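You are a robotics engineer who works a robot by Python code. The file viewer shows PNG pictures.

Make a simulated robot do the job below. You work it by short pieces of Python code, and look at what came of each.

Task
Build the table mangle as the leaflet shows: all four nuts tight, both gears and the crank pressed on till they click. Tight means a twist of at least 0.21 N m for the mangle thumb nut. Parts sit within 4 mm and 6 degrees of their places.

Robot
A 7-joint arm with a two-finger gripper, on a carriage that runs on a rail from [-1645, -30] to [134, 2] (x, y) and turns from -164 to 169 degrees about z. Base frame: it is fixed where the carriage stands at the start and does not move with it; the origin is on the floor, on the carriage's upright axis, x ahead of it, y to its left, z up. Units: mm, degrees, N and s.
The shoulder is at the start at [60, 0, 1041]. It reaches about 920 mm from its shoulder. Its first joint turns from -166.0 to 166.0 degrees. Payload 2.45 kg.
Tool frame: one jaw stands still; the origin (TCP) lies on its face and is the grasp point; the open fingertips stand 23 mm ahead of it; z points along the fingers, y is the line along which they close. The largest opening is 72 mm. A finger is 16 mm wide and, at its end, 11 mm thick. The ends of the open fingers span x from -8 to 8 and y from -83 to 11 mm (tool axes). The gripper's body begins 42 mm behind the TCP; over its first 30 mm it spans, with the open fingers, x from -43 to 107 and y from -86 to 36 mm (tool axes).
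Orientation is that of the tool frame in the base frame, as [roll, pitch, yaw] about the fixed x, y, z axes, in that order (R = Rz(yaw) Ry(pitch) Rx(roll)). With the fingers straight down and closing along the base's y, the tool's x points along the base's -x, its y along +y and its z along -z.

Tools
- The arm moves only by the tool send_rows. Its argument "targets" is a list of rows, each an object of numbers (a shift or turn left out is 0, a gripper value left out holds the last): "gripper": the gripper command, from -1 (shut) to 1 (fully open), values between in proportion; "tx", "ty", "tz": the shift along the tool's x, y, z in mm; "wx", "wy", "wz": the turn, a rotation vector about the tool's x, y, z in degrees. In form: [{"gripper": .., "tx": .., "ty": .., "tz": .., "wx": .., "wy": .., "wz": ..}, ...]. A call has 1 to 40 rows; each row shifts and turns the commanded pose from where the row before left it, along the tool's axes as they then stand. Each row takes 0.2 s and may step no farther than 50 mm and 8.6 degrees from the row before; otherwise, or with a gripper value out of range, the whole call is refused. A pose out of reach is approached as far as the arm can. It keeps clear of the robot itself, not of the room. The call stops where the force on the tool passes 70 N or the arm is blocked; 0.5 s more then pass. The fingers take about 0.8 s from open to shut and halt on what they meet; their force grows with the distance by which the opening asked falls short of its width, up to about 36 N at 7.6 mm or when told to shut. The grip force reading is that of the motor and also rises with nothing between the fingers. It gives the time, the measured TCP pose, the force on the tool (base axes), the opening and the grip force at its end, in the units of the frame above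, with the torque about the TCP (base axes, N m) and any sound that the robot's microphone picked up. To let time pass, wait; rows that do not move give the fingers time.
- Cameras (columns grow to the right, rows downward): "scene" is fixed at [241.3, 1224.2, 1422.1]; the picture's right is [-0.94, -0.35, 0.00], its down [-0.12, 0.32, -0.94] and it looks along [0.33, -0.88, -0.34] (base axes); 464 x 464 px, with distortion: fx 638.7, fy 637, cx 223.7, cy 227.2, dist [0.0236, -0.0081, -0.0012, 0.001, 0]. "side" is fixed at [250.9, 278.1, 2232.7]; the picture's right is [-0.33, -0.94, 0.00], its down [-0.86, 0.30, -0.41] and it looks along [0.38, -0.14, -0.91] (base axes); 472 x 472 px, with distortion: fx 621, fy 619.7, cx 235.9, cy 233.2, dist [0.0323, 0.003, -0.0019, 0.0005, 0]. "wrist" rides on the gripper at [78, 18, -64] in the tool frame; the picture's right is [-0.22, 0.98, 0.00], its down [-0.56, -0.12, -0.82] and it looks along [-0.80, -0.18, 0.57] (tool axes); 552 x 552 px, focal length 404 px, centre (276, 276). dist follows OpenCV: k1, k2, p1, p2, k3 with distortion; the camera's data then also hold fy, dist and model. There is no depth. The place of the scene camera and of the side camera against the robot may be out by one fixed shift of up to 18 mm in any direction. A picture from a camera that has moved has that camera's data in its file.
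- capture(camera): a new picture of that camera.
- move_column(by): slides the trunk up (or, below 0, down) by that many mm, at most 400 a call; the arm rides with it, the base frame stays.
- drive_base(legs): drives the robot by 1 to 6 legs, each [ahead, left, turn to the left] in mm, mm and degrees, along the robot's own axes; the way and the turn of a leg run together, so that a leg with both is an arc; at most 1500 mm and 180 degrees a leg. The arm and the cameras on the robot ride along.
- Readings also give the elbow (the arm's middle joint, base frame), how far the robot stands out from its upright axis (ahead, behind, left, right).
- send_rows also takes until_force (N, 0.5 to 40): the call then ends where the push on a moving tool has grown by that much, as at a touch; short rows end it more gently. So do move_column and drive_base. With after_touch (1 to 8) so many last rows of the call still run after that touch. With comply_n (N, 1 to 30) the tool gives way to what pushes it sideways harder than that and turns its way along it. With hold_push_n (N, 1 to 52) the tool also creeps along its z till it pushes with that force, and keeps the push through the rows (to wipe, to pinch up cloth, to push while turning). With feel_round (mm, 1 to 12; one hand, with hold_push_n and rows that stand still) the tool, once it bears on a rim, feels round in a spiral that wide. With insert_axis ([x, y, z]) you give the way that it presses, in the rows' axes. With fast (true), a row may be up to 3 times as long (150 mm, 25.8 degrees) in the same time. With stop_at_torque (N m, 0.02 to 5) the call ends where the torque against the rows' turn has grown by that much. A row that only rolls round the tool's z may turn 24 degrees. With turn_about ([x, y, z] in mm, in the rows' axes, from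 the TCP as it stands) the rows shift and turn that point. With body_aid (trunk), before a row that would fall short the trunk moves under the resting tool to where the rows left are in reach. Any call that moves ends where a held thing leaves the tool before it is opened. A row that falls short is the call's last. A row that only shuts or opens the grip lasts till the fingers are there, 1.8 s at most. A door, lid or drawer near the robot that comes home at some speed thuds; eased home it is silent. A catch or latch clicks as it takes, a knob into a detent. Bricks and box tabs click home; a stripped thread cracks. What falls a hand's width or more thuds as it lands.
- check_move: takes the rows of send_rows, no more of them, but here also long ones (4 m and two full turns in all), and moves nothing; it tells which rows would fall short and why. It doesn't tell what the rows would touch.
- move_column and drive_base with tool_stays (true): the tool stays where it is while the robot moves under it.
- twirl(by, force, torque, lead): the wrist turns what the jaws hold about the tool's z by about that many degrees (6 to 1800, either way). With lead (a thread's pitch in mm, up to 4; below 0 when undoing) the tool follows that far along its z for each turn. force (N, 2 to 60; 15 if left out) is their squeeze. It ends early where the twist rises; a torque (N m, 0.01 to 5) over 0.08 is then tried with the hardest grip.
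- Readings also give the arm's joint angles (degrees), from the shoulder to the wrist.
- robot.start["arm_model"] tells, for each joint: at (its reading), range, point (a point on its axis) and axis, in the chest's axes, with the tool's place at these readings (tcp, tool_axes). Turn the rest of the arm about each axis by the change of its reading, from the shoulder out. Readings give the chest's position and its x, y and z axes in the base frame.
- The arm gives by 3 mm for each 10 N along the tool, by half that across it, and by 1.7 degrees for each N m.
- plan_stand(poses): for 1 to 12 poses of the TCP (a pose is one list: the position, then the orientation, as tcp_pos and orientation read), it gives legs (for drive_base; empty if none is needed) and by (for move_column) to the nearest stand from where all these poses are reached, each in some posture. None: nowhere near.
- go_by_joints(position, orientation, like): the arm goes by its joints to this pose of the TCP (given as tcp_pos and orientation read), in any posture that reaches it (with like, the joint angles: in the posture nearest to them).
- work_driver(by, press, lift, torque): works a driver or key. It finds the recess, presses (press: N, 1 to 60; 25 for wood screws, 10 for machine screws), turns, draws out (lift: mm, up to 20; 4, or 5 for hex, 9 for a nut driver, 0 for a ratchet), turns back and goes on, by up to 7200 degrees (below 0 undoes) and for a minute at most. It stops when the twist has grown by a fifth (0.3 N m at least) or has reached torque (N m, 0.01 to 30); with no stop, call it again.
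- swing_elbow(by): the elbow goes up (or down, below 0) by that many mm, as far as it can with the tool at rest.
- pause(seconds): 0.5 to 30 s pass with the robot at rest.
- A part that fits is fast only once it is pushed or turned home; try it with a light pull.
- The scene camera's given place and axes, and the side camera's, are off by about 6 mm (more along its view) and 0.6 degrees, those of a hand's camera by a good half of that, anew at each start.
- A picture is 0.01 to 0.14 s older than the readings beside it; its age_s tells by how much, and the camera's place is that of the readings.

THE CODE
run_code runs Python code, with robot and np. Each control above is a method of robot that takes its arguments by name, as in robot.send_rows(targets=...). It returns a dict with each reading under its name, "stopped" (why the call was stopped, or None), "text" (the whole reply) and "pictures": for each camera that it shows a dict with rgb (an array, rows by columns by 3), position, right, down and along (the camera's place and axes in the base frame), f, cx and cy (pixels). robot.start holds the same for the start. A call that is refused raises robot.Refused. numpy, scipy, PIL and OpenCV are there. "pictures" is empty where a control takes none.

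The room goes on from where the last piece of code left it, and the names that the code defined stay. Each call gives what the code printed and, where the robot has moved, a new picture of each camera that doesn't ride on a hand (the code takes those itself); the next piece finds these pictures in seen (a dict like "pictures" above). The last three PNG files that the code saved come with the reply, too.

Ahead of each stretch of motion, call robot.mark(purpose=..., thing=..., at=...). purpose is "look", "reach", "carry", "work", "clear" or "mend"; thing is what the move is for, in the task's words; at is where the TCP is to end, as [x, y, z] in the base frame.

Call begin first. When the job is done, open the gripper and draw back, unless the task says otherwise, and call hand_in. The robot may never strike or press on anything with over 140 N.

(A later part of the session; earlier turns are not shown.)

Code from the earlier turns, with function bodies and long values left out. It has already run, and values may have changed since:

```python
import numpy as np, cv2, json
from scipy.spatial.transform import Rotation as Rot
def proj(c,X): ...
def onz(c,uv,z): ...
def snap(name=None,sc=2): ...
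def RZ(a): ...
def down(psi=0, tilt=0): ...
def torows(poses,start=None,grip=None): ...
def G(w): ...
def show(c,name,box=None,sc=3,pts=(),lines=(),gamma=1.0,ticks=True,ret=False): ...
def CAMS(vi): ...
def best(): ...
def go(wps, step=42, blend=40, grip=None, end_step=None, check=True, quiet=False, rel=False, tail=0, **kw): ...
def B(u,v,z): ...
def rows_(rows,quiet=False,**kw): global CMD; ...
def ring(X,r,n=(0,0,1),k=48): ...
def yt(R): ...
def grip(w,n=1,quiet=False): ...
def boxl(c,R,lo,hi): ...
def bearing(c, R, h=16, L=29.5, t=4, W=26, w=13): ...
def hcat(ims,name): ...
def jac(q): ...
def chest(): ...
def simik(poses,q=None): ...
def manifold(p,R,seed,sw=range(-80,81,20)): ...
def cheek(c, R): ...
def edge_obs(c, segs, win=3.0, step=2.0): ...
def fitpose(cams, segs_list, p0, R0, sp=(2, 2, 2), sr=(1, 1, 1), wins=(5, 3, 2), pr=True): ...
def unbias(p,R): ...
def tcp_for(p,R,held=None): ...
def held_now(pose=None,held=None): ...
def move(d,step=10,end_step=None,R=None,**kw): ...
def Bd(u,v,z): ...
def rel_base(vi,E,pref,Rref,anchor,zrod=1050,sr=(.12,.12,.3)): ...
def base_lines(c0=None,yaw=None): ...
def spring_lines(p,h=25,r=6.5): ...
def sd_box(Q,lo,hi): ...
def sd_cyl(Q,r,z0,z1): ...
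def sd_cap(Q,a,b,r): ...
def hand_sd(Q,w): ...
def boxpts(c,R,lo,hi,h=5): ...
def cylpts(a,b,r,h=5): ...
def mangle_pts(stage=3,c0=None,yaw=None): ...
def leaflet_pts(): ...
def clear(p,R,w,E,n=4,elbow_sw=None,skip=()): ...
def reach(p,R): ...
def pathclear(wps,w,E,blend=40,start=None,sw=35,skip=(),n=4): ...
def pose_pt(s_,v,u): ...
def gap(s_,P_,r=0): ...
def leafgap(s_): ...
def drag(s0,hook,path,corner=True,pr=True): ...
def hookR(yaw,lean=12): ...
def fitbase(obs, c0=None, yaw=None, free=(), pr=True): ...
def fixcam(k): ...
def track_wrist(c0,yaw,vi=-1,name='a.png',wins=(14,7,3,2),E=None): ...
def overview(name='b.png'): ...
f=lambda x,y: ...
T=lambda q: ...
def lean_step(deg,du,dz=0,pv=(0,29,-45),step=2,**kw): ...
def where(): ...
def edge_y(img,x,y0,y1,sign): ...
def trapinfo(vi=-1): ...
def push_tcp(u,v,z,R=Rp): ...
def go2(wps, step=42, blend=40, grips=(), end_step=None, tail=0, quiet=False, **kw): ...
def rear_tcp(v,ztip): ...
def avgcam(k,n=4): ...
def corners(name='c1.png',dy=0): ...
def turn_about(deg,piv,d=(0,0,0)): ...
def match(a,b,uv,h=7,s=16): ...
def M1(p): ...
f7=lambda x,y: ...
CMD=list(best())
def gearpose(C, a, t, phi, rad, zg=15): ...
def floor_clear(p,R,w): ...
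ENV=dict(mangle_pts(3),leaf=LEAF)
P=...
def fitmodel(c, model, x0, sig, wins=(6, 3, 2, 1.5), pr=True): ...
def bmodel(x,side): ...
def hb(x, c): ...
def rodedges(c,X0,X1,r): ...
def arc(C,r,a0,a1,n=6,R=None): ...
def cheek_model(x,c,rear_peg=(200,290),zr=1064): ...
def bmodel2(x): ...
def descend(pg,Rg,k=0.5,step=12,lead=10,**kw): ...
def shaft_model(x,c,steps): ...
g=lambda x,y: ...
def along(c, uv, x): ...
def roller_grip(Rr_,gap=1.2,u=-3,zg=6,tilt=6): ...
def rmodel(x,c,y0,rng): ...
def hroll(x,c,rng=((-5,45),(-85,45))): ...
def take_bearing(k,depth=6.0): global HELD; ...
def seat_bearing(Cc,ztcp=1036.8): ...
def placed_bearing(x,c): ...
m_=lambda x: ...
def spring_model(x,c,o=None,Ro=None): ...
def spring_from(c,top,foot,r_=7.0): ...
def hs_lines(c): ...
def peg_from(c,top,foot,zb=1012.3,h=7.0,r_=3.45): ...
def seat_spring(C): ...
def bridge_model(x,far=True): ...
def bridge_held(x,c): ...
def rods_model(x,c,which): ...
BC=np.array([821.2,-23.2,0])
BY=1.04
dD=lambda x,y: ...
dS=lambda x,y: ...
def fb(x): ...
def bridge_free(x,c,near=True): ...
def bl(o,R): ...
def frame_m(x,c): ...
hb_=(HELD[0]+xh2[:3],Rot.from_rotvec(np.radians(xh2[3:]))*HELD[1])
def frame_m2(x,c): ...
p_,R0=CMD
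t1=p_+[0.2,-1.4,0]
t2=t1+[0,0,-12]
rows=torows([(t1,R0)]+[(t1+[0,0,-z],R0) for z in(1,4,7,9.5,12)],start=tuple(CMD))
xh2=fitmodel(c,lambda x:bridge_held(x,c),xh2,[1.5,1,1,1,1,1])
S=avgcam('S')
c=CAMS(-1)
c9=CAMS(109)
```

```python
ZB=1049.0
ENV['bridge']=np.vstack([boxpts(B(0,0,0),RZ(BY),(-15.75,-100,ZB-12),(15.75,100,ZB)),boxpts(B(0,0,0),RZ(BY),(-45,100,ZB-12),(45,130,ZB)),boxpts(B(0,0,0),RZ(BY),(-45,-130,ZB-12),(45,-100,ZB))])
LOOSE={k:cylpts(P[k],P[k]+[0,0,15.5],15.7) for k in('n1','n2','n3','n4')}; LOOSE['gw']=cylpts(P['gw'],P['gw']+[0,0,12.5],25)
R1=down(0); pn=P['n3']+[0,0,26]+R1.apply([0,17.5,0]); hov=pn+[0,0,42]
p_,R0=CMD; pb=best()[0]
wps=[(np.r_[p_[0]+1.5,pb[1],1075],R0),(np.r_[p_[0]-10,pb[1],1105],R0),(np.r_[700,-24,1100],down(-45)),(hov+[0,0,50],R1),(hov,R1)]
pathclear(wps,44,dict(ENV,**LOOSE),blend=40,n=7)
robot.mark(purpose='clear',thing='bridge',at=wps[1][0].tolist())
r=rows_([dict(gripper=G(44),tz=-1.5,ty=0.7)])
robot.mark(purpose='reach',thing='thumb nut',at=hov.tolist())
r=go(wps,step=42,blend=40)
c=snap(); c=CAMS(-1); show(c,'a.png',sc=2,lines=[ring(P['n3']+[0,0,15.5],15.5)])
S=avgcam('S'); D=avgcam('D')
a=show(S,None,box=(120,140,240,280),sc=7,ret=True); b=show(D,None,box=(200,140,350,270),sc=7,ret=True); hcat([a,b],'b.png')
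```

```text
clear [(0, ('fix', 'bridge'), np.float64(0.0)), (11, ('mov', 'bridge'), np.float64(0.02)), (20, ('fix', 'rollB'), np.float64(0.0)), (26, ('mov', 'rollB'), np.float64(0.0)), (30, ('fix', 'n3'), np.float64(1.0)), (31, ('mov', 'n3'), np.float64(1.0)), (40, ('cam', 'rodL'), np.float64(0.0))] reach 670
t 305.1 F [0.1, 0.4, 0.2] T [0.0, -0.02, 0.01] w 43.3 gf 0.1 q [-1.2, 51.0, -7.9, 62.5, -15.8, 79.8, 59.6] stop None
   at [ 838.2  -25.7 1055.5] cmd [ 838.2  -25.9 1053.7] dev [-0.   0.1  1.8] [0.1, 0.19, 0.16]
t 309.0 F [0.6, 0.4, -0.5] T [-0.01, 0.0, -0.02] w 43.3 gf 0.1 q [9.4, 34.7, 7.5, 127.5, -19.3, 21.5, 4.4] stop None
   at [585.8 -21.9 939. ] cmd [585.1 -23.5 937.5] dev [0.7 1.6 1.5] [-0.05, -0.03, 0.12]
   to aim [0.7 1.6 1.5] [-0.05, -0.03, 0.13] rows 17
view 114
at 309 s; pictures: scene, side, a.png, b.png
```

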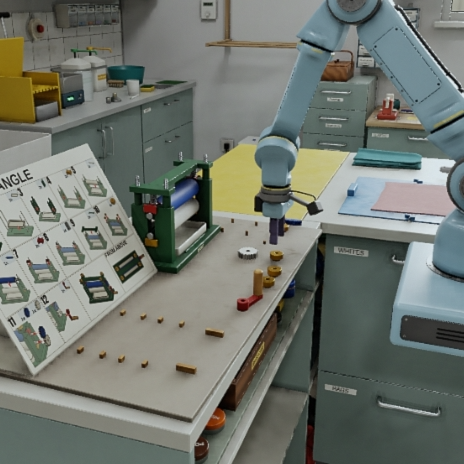

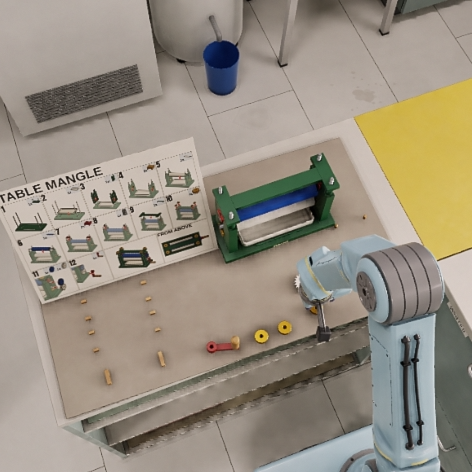

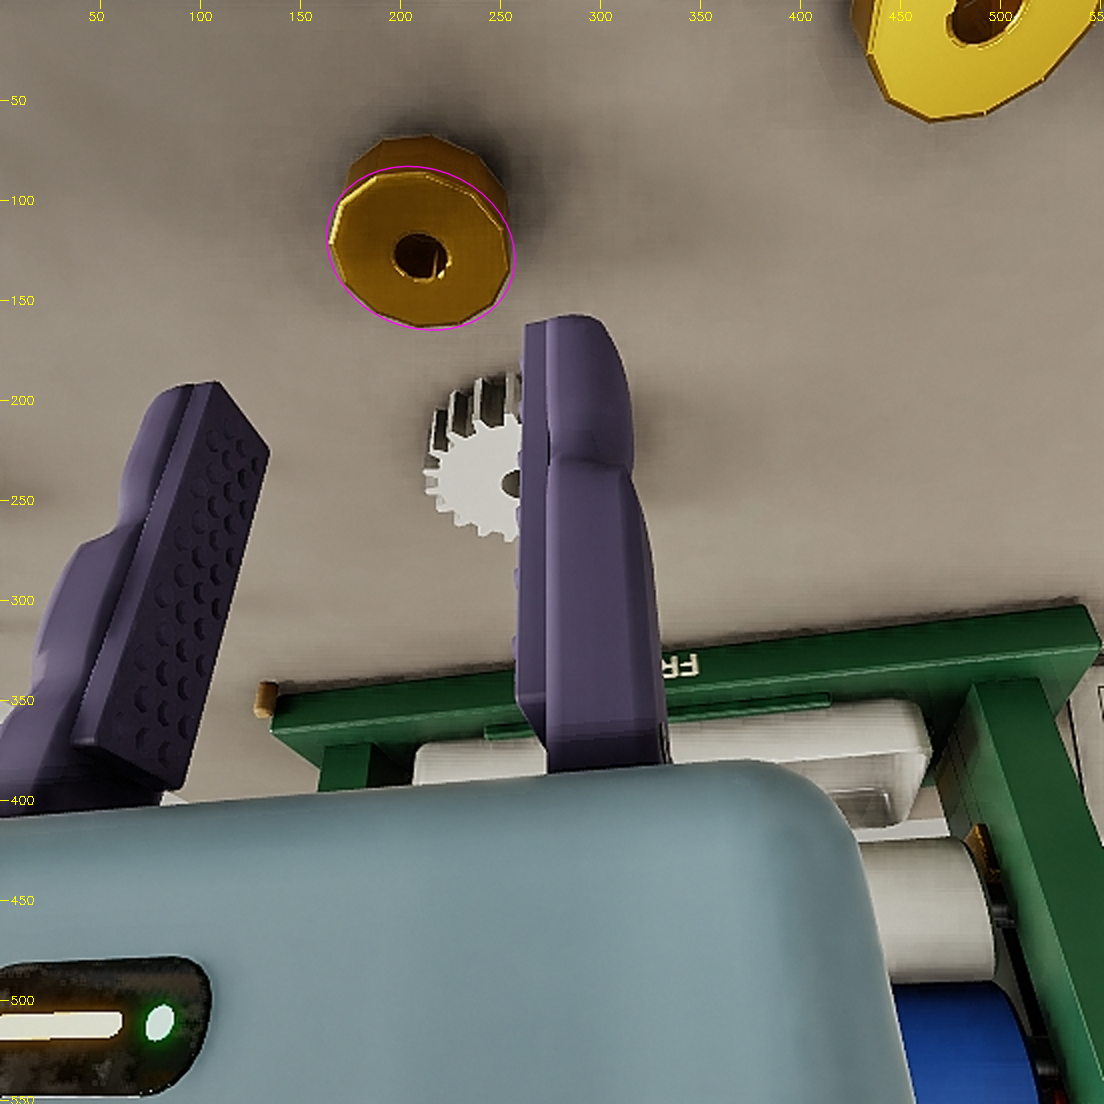

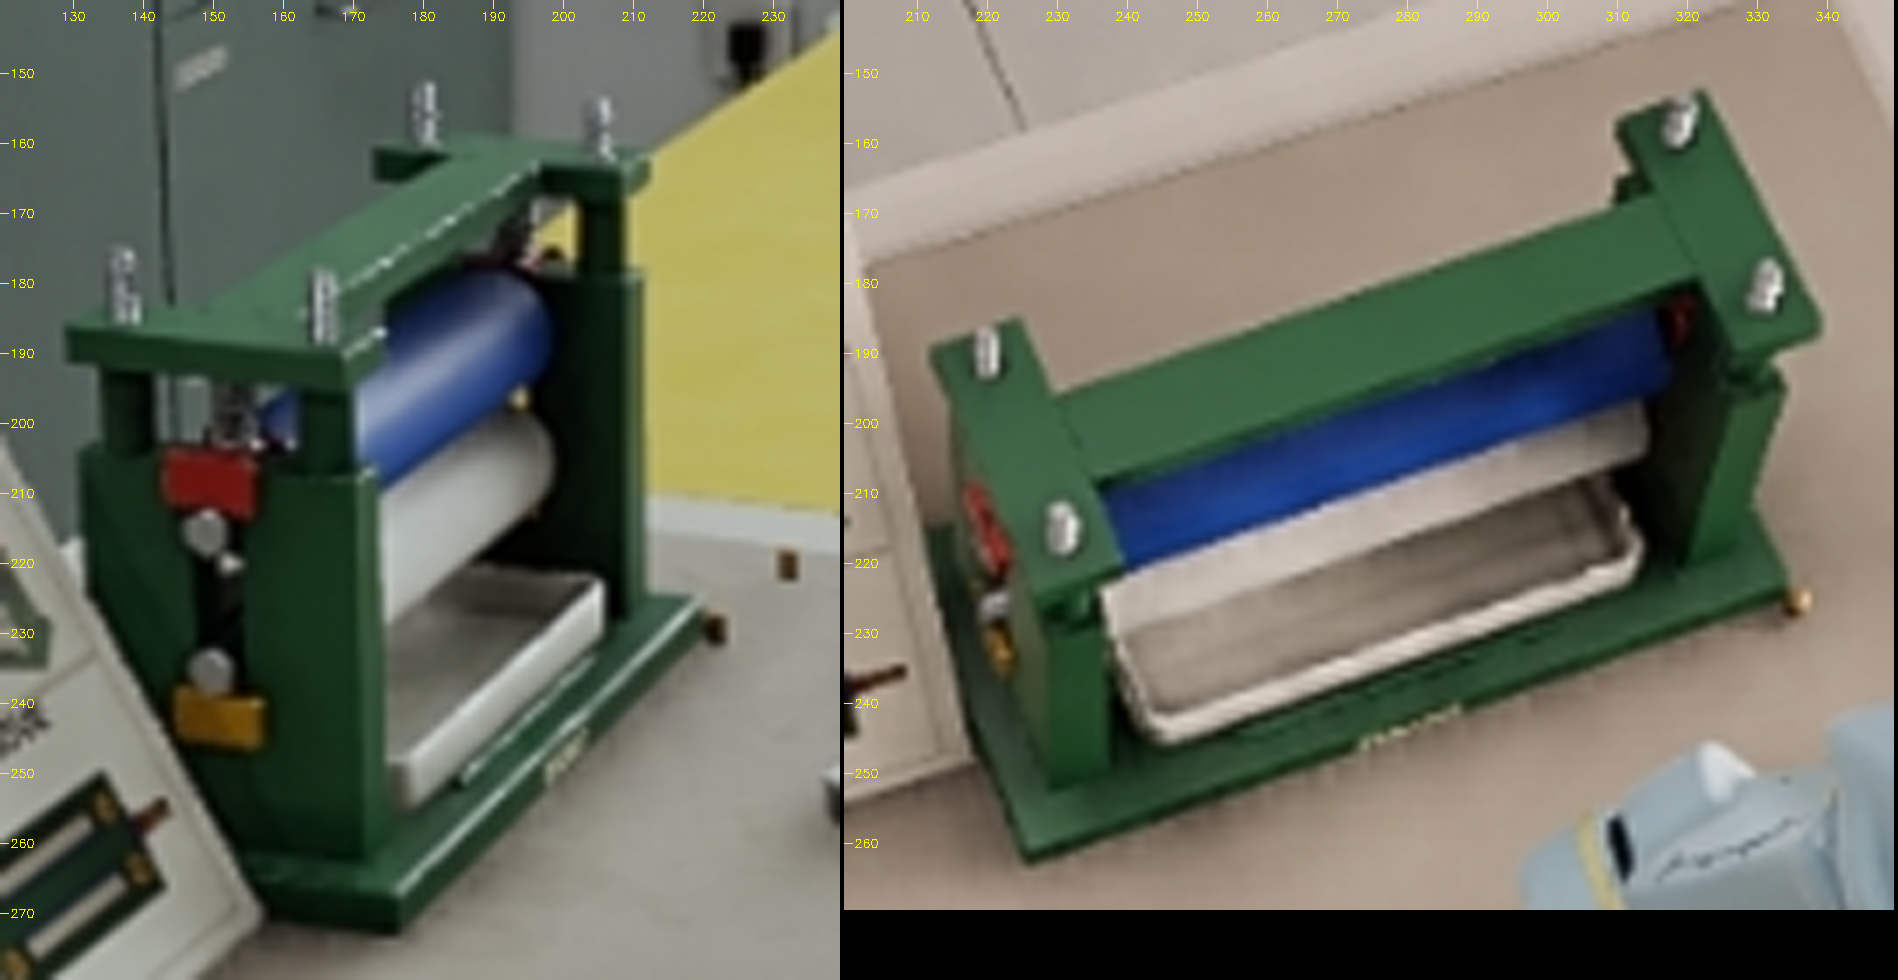

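```python
def nut_segs(c,o,R,ph,r=15.2,hh=10,rh=4.6,top_only=False,skip=None):
    # o: centre of the top face, R: its axes (z up), ph: angle of a corner
    a=np.radians(ph+30*np.arange(13)); V=o+R.apply(np.c_[r*np.cos(a),r*np.sin(a),0*a]); dz=R.apply([0,0,1.]); cam=np.array(c['position']); sg=[]
    for i in range(12):
        m=(V[i]+V[i+1])/2; n=m-o; A,B_=V[i]+0.12*(V[i+1]-V[i]),V[i]+0.88*(V[i+1]-V[i]); f=(cam-m)@n/np.linalg.norm(n)/np.linalg.norm(cam-m)
        if skip is not None and skip(i): continue
        sg.append((i,f,[A-0.4*dz,B_-0.4*dz],[A-hh*dz,B_-hh*dz]))
    return sg
def nut_model(c,x0,pr=True,fix_r=None,use=None):
    sg0=nut_segs(c,np.array(x0[:3]),Rot.identity(),x0[3],x0[4],x0[5]); far=[s[0] for s in sg0 if s[1]<-0.05 and (use is None or s[0] in use)]; near=[s[0] for s in sg0 if s[1]>0.2 and (use is None or s[0] in use)]
    def m(x):
        sg=nut_segs(c,np.array(x[:3]),Rot.identity(),x[3],x[4],x[5])
        return [sg[i][2] for i in far]+[sg[i][3] for i in near]+arc(np.array(x[:3]),x[6],0,360,12)
    return m
x0=np.r_[585.1,-41.3,885,0,15,10,4.6]
best_=None
for ph in range(0,30,5):
    x0[3]=ph; m=nut_model(c,x0); x=fitmodel(c,m,x0,[2,2,.7,10,.5,2,.5],wins=(4,3,2,1.5),pr=False); o=edge_obs(c,m(x),1.5); e=np.mean([abs((proj(c,a[1])[0]-a[3])@a[2]) for a in o])
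    print(ph,x.round(2).tolist(),len(o),round(e,2))
    if best_ is None or e<best_[0]: best_=(e,x,m)
xn=best_[1]; a=show(c,None,box=(150,55,275,175),sc=7,lines=best_[2](xn),gamma=0.6,ret=True); b=show(c,None,box=(150,55,275,175),sc=7,gamma=0.6,ret=True); hcat([a,b],'a.png')
```

```text
0 [585.28, -41.2, 885.05, 6.94, 15.2, 10.1, 4.45] 115 0.2
5 [585.28, -41.2, 885.05, 7.27, 15.2, 10.11, 4.45] 115 0.2
10 [585.28, -41.2, 885.05, 7.48, 15.2, 10.11, 4.45] 115 0.2
15 [585.32, -41.21, 885.05, 7.75, 15.17, 10.25, 4.46] 122 0.21
20 [585.3, -41.19, 885.06, 8.11, 15.23, 10.28, 4.46] 121 0.23
25 [585.27, -41.18, 885.05, 36.67, 15.23, 10.06, 4.44] 114 0.21
at 309 s; pictures: a.png
```

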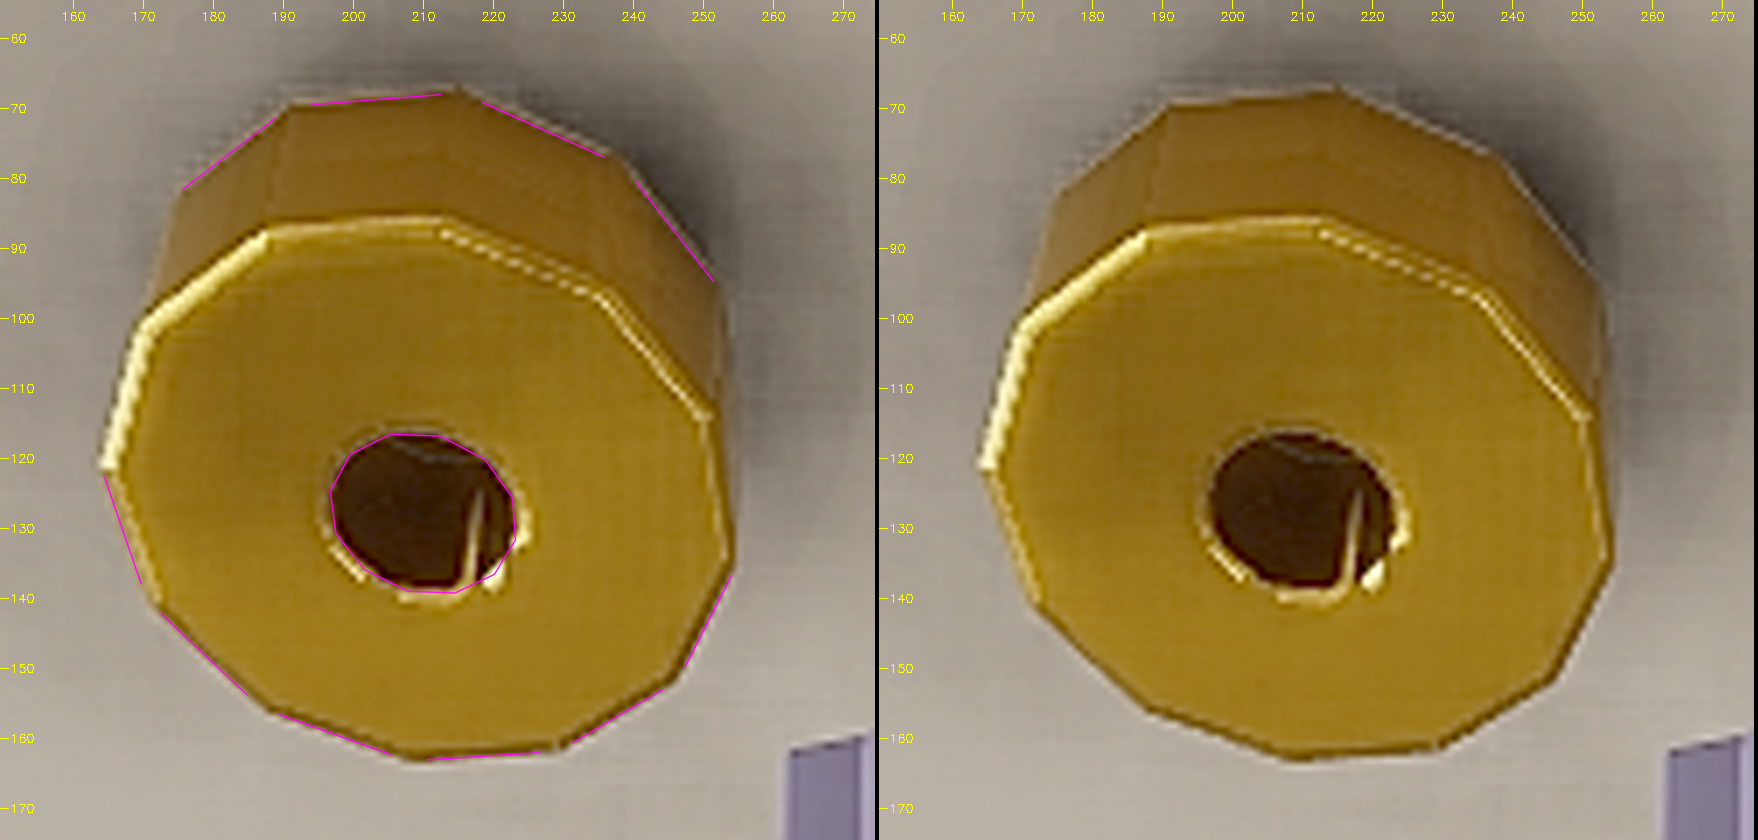

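```python
Rn1=down(-7.7); pg=np.r_[xn[:2],895.8]+Rn1.apply([0,15.9,0])
robot.mark(purpose='reach',thing='thumb nut',at=pg.tolist())
r=go([(pg+[0,0,14],Rn1),(pg,Rn1)],step=16,blend=6,end_step=3,rel=True)
c=snap(); c=CAMS(-1)
m=nut_model(c,xn); show(c,'a.png',sc=2,lines=m(xn),gamma=0.7); print(c['tR'].inv().apply(xn[:3]-c['tp']))
```

```text
t 310.5 F [-0.1, -0.5, 0.0] T [-0.02, 0.05, 0.02] w 43.3 gf 0.0 q [7.2, 41.0, 3.7, 127.1, -15.4, 14.2, 11.3] stop None
   at [586.8 -26.1 893.4] cmd [586.7 -27.  894.3] dev [ 0.1  0.9 -0.9] [-0.11, 0.05, 0.23]
   to aim [-0.6 -0.7 -2.4] [-0.06, 0.08, 0.11] rows 5
view 115
[ -0.5 -15.2   8.4]
at 310 s; pictures: scene, side, a.png
```

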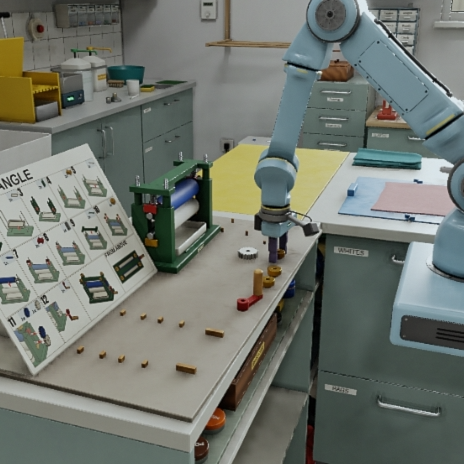

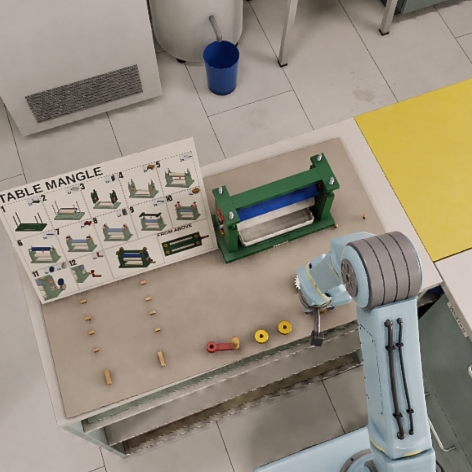

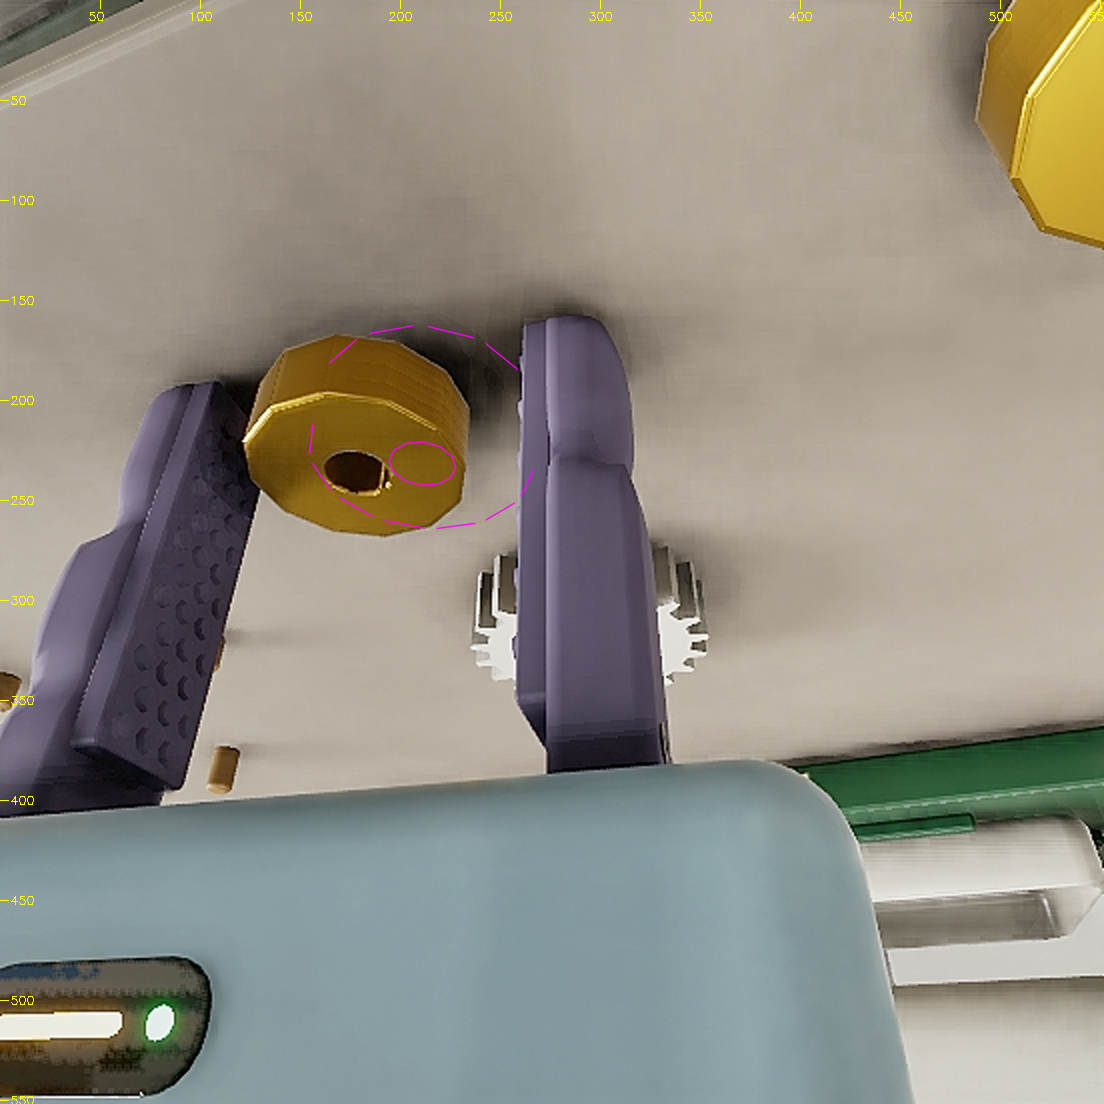

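```python
def fit_nut(c,xy,ztop=885.05,rsig=0.05,zsig=0.7,phs=range(0,30,6),use=None,pr=True):
    b=None
    for ph in phs:
        x0=np.r_[xy[0],xy[1],ztop,ph,15.2,10.1,4.45]; m=nut_model(c,x0,use=use); x=fitmodel(c,m,x0,[2,2,zsig,10,rsig,.3,.1],wins=(5,3,2,1.5),pr=False); o=edge_obs(c,m(x),1.5); e=np.mean([abs((proj(c,a[1])[0]-a[3])@a[2]) for a in o])+20/len(o)
        if b is None or e<b[0]: b=(e,x,m,len(o))
    if pr: print('nut',b[1].round(2).tolist(),'err',round(b[0]-20/b[3],2),b[3],'in tool',c['tR'].inv().apply(b[1][:3]-c['tp']))
    return b[1],b[2]
g_=onz(c,(178,235.5),885); print(g_)
xn2,m=fit_nut(c,g_[:2],zsig=1.5); show(c,'a.png',box=(110,150,280,290),sc=6,lines=m(xn2),gamma=0.7)
```

```text
[583.6 -50.4 885. ]
nut [583.62, -50.25, 885.29, 14.42, 15.2, 10.23, 4.42] err 0.32 141 in tool [ -0.  -24.4   8.1]
at 310 s; pictures: a.png
```

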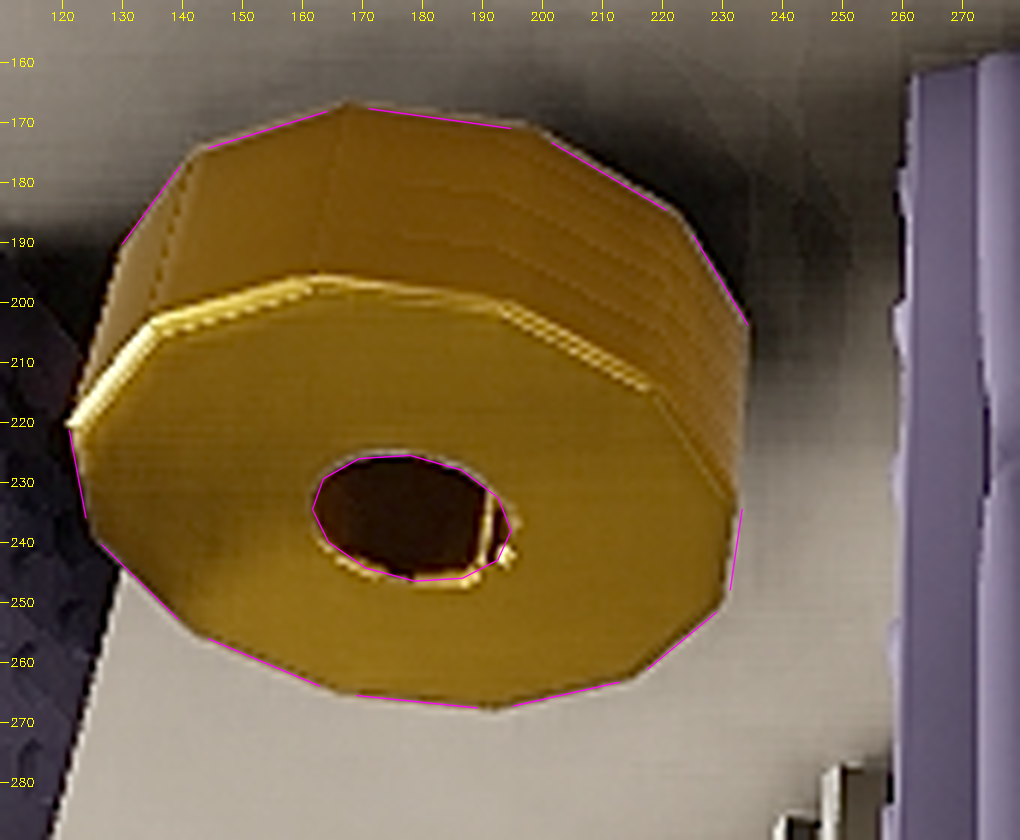

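```python
Rn1=down(-0.6); pg=np.r_[xn2[:2],895.3]+Rn1.apply([0,15.4,0])
robot.mark(purpose='reach',thing='thumb nut',at=pg.tolist())
st=best(); mid=((st[0]+pg)/2,Rot.concatenate([st[1],Rn1]).mean())
rows=torows([mid,(pg,Rn1)],start=st); rows[1]['gripper']=G(36); rows+=[{},dict(gripper=-1)]
r=rows_(rows)
c=snap(); c=CAMS(-1)
xn3,m=fit_nut(c,xn2[:2],zsig=1.5,use=[0,1,4,5,6,7,9,10,11]); show(c,'a.png',box=(110,150,330,330),sc=5,lines=m(xn3),gamma=0.7)
```

```text
t 311.9 F [-0.3, 0.0, -0.1] T [-0.03, -0.04, 0.01] w 27.1 gf 35.1 q [9.3, 40.3, 4.9, 127.7, -18.9, 14.5, 6.4] stop None
   > mean force: [0.13, -0.26, 0.11]
   at [582.5 -35.5 898.1] cmd [583.6 -35.8 896.2] dev [-1.1  0.3  1.9] [-0.22, 0.06, 0.09]
view 116
nut [583.67, -49.01, 885.12, 21.47, 15.2, 10.19, 4.43] err 0.24 107 in tool [ -1.4 -13.5  13. ]
at 312 s; pictures: scene, side, a.png
```

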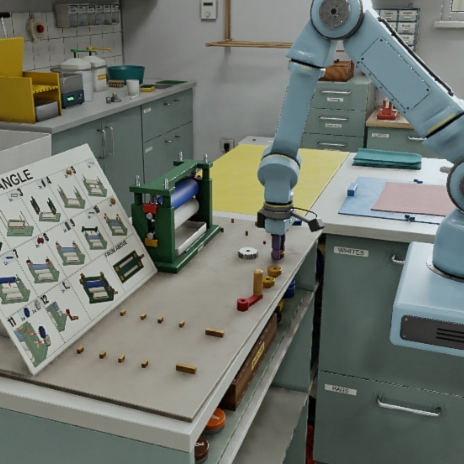

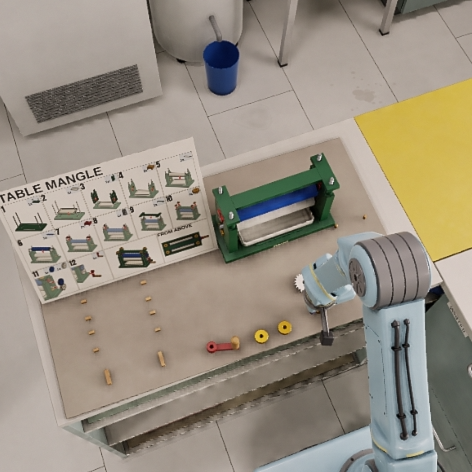

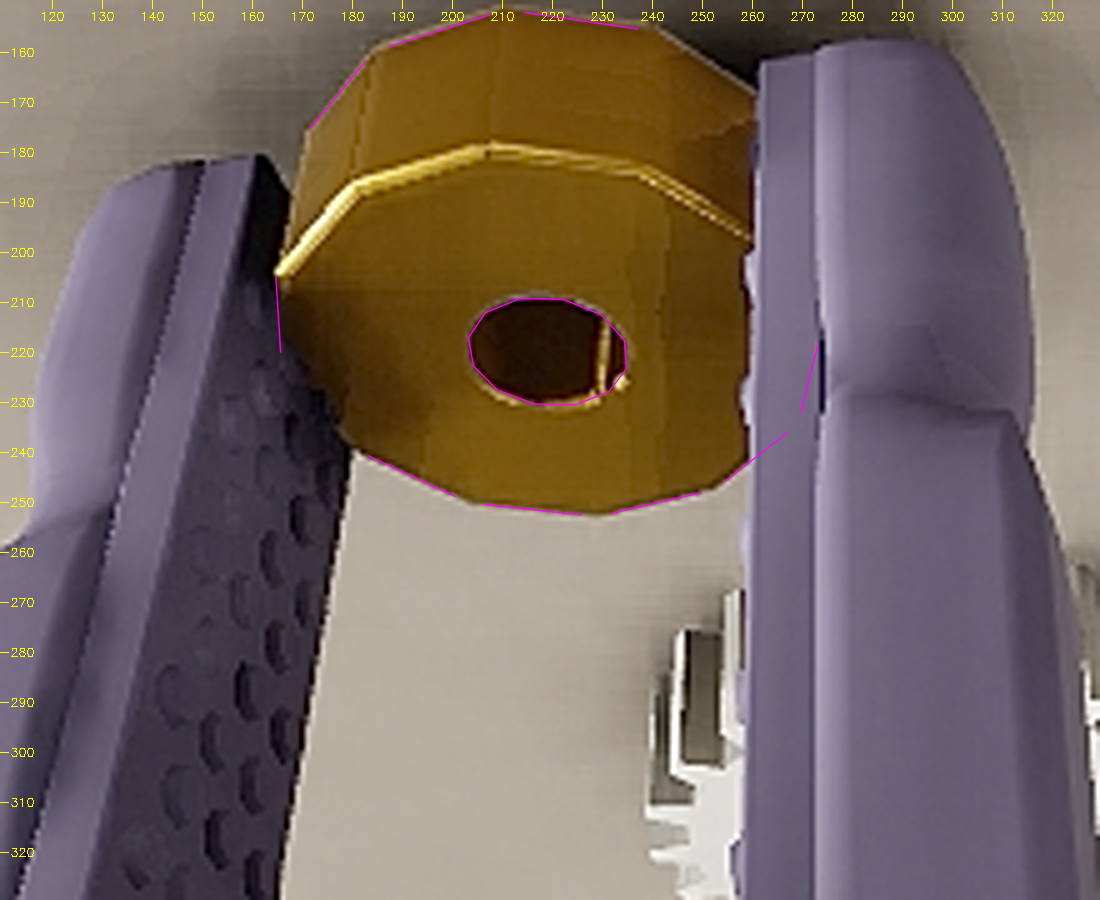

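```python
NH=c['tR'].inv().apply(xn3[:3]-c['tp']); NPH=xn3[3]-(-0.6)   # top-face centre in the tool; phase at psi=0
ZR=1069.5; NHt=15.6
def nut_tcp(rodxy,zbot,R,nh=None): return np.r_[rodxy[0],rodxy[1],zbot+NHt]-R.apply(NH if nh is None else nh)
RODS={'RF':B(-115,-32,ZR),'RR':B(-115,32,ZR),'LF':B(115,-32,ZR),'LR':B(115,32,ZR)}
Rw=down(0); ph=nut_tcp(RODS['RF'],ZR+7,Rw); p0=CMD[0]
wps=[(p0+[0,0,70],CMD[1]),(np.r_[ph[0]-75,ph[1]+25,ph[2]+14],Rw),(ph+[0,0,14],Rw),(ph,Rw)]
LOOSE.pop('n3'); pathclear(wps,28,dict(ENV,**LOOSE),blend=45)
robot.mark(purpose='carry',thing='thumb nut',at=ph.tolist())
r=go(wps,step=40,blend=45,end_step=5)
c=snap(); c=CAMS(-1)
L=[]
for k in('RF','RR'): L+=rodedges(c,RODS[k]-[0,0,20.5],RODS[k],3.9)+[ring(RODS[k]-[0,0,20.5],5.25)]
show(c,'a.png',sc=2,lines=L,gamma=0.7)
```

```text
clear [(17, ('fix', 'rodR'), np.float64(1.0)), (17, ('mov', 'rodR'), np.float64(1.0)), (33, ('fix', 'bridge'), np.float64(1.0)), (33, ('fix', 'gw'), np.float64(0.0))] reach 642
t 314.9 F [-0.2, 1.1, -0.8] T [-0.02, 0.0, -0.03] w 27.1 gf 36.1 q [18.8, 42.6, 12.8, 70.9, -32.1, 79.7, -28.5] stop None
   at [ 788.5 -124.9 1106.1] cmd [ 789.9 -125.3 1105.1] dev [-1.5  0.3  1. ] [-0.12, -0.1, 0.23]
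   to aim [-1.5  0.3  1. ] [-0.12, -0.1, 0.23] rows 12
view 117
at 315 s; pictures: scene, side, a.png
```

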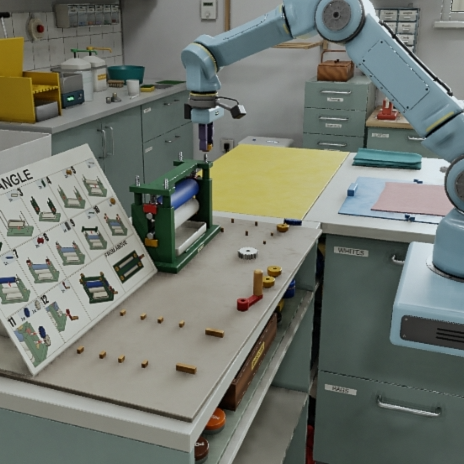

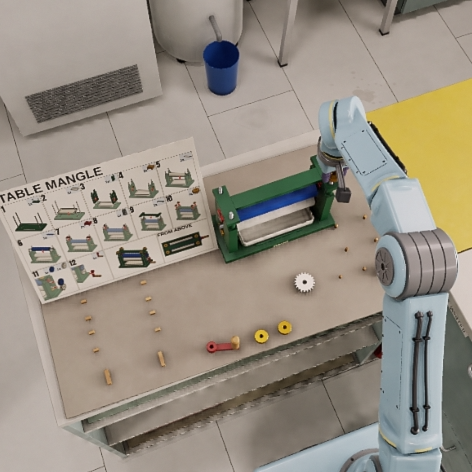

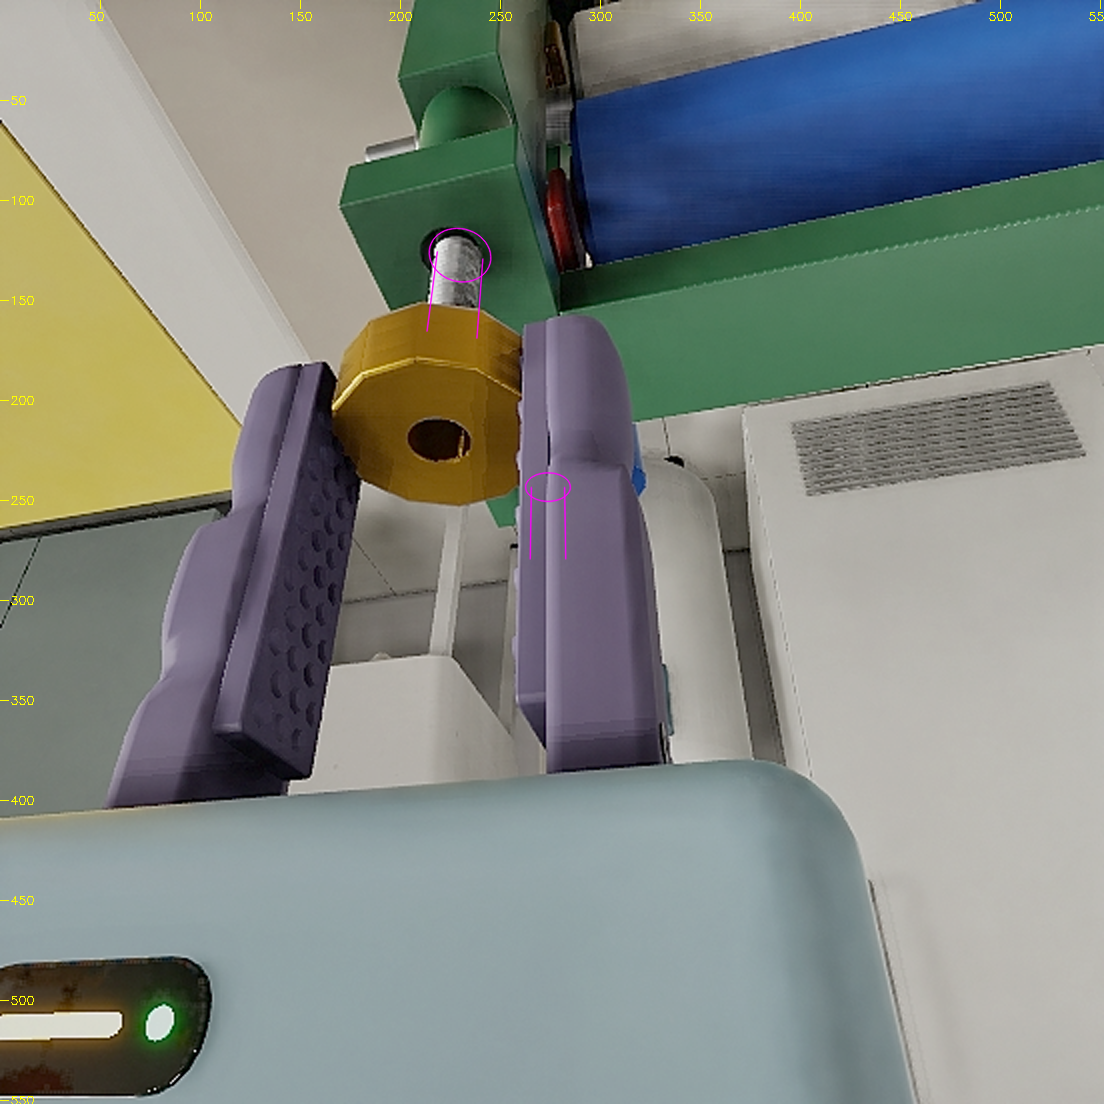

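```python
def end_m(x,c,s=-1,v0=-32):
    R=RZ(BY+x[3]); T=lambda u,v,z:BC+x[:3]+R.apply([v,u,z])
    sg=[[T(s*102,-44.92,ZB),T(s*128,-44.92,ZB)],[T(s*102,-44.92,ZB-11.7),T(s*128,-44.92,ZB-11.7)],[T(s*129.6,-43,ZB),T(s*129.6,-22,ZB)],[T(s*100.05,-43,ZB),T(s*100.05,-18,ZB)],[T(s*129.6,-44.92,ZB-2),T(s*129.6,-44.92,ZB-10)]]
    sg+=[[T(s*92,-15.9,ZB),T(0,-15.9,ZB)],[T(s*92,-15.9,ZB-11.7),T(0,-15.9,ZB-11.7)],[T(s*60,15.9,ZB),T(0,15.9,ZB)]]
    sg+=arc(T(s*115,v0,ZB),5.25,90,270,8)
    sg+=rodedges(c,T(s*115+x[4],v0+x[5],ZB+2),T(s*115+x[4],v0+x[5],ZB+11),x[6])
    return sg
xe=fitmodel(c,lambda x:end_m(x,c),np.r_[0,-1,0,0,1,0.3,3.85],[2,2,1.0,.3,1,.4,.2],wins=(4,3,2,1.5))
show(c,'a.png',box=(150,40,330,200),sc=7,lines=end_m(xe,c),gamma=0.7)
rod=BC+xe[:3]+RZ(BY+xe[3]).apply([-32+xe[5],-115+xe[4],ZR]); nut=c['tp']+c['tR'].apply(NH+[0,0,NHt]); print('rod',rod,'nut bottom',nut,'d',rod-nut)
S=avgcam('S')
L=rodedges(S,rod-[0,0,20],rod,3.9)+[ring(nut,7),ring(nut+[0,0,5.5],15),ring(nut+[0,0,15.5],15)]
a=show(S,None,box=(190,130,222,170),sc=22,lines=L,ret=True); b=show(S,None,box=(190,130,222,170),sc=22,ret=True); hcat([a,b],'b.png')
```

```text
edges [-0.2, 0.2, -0.0, 0.1, -0.3, -0.1, 0.1, -0.1, 0.5, -0.1, -0.1, -0.0, -0.3, -0.1, -0.1, 0.1, -0.1, 0.2]
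  x [-0.96, -1.36, 0.09, 0.17, 1.16, 0.3, 3.93] sd [0.27, 0.14, 0.3, 0.07, 0.24, 0.39, 0.12]
rod [ 790.9 -139.  1069.6] nut bottom [ 789.9 -138.5 1077.5] d [ 1.  -0.6 -7.9]
at 315 s; pictures: a.png, b.png
```

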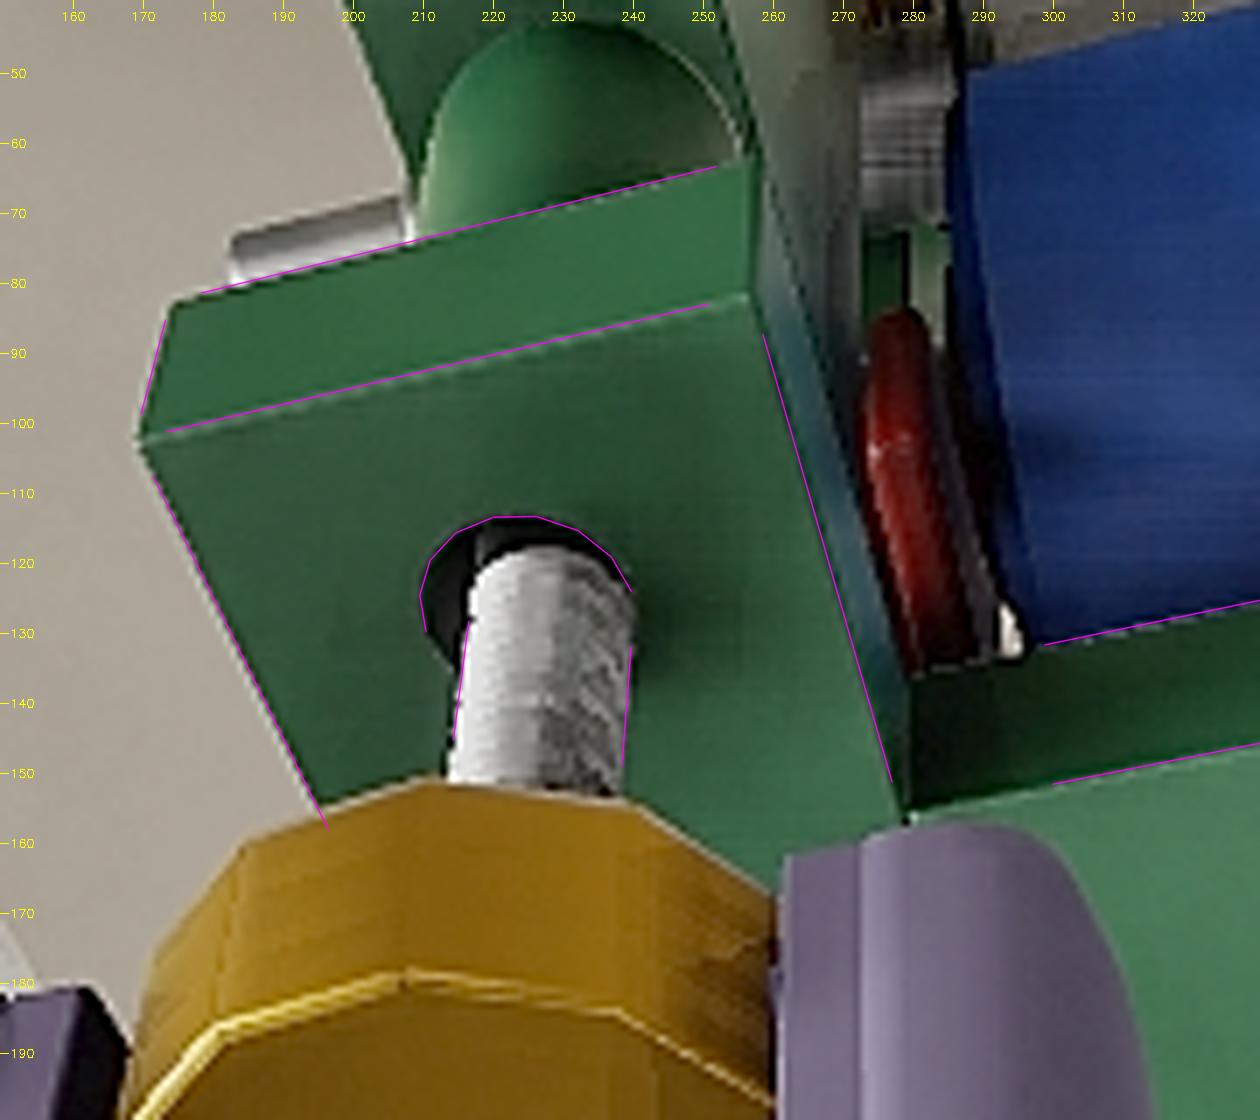

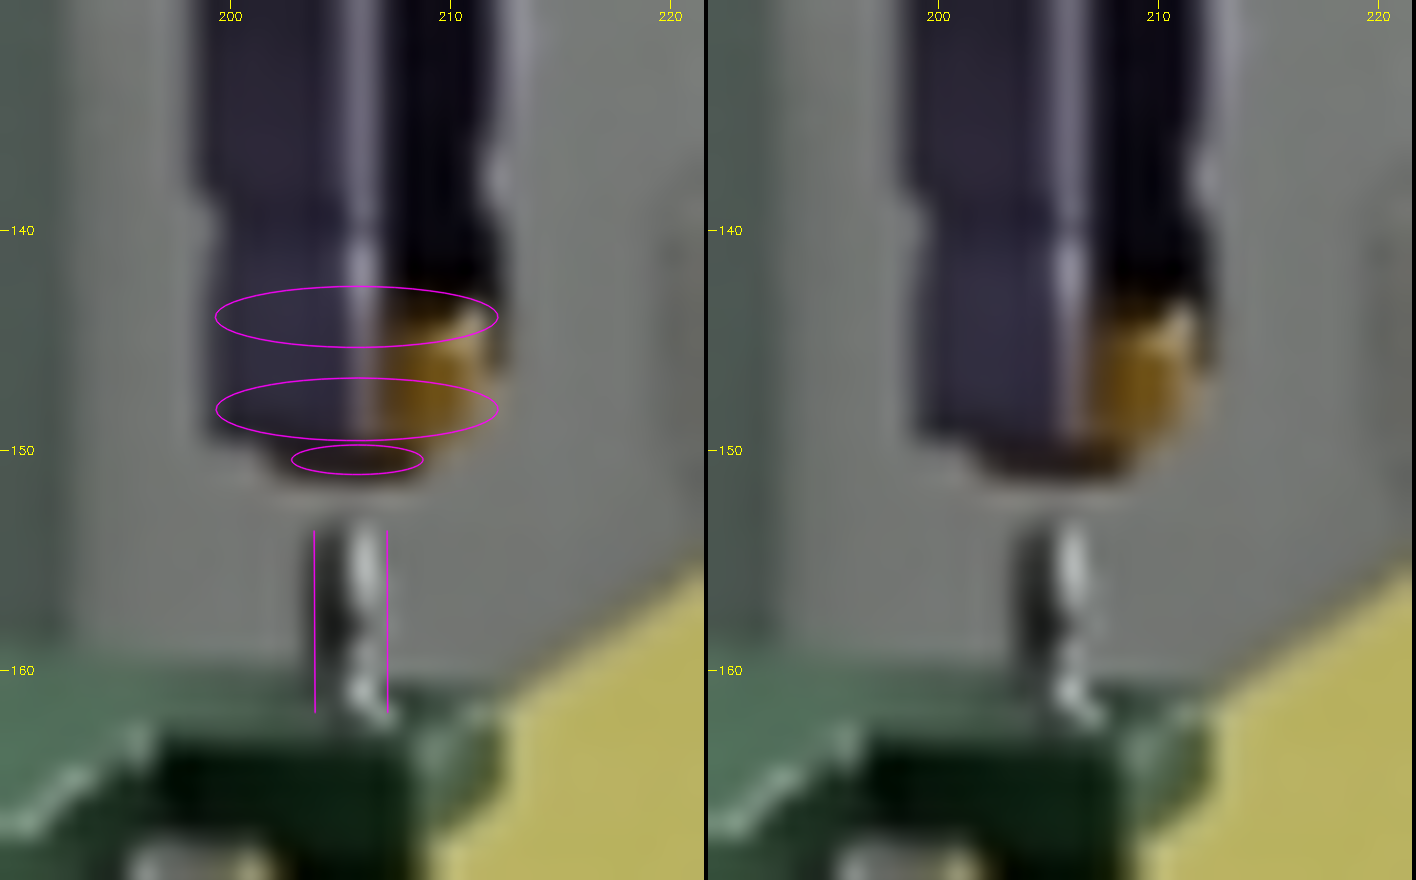

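```python
p_,R0=CMD; t1=p_+[1.0,-0.6,-3]
robot.mark(purpose='carry',thing='thumb nut',at=(t1+[0,0,-8]).tolist())
rows=torows([(t1,R0)]+[(t1+[0,0,-z],R0) for z in(3,5.5,8,10.5,13,15.5,18)],start=tuple(CMD))
r=rows_(rows,until_force=4)
c=snap(); c=CAMS(-1)
xe=fitmodel(c,lambda x:end_m(x,c)[:-2],xe,[2,2,1.0,.3,.1,.1,.1],wins=(4,3,2,1.5))
rod=BC+xe[:3]+RZ(BY+xe[3]).apply([-32+xe[5],-115+xe[4],ZR]); nut=c['tp']+c['tR'].apply(NH+[0,0,NHt]); print('rod',rod,'nut bottom',nut,'d',rod-nut)
show(c,'a.png',box=(130,40,330,280),sc=5,lines=end_m(xe,c),gamma=0.7)
```

```text
t 316.9 F [-0.3, 0.5, -0.8] T [0.02, 0.0, -0.05] w 27.1 gf 36.2 q [18.9, 43.9, 12.7, 72.2, -31.3, 76.5, -27.1] stop None
   at [ 791.  -125.2 1083.8] cmd [ 790.9 -125.9 1084.1] dev [ 0.   0.7 -0.3] [-0.17, -0.07, 0.18]
view 118
  edges [0.7, 0.0, -0.2, 0.2, 0.2, 0.0, 0.1, 0.0, -1.0, -0.6, 0.9, 1.0, -0.3, -0.9, -0.8]
  x [-0.76, -0.24, -0.47, 0.34, 1.16, 0.3, 3.93] sd [0.27, 0.13, 0.23, 0.08, 0.1, 0.1, 0.1]
rod [ 791.5 -138.  1069. ] nut bottom [ 792.4 -138.8 1055.2] d [-0.9  0.8 13.8]
at 317 s; pictures: scene, side, a.png
```

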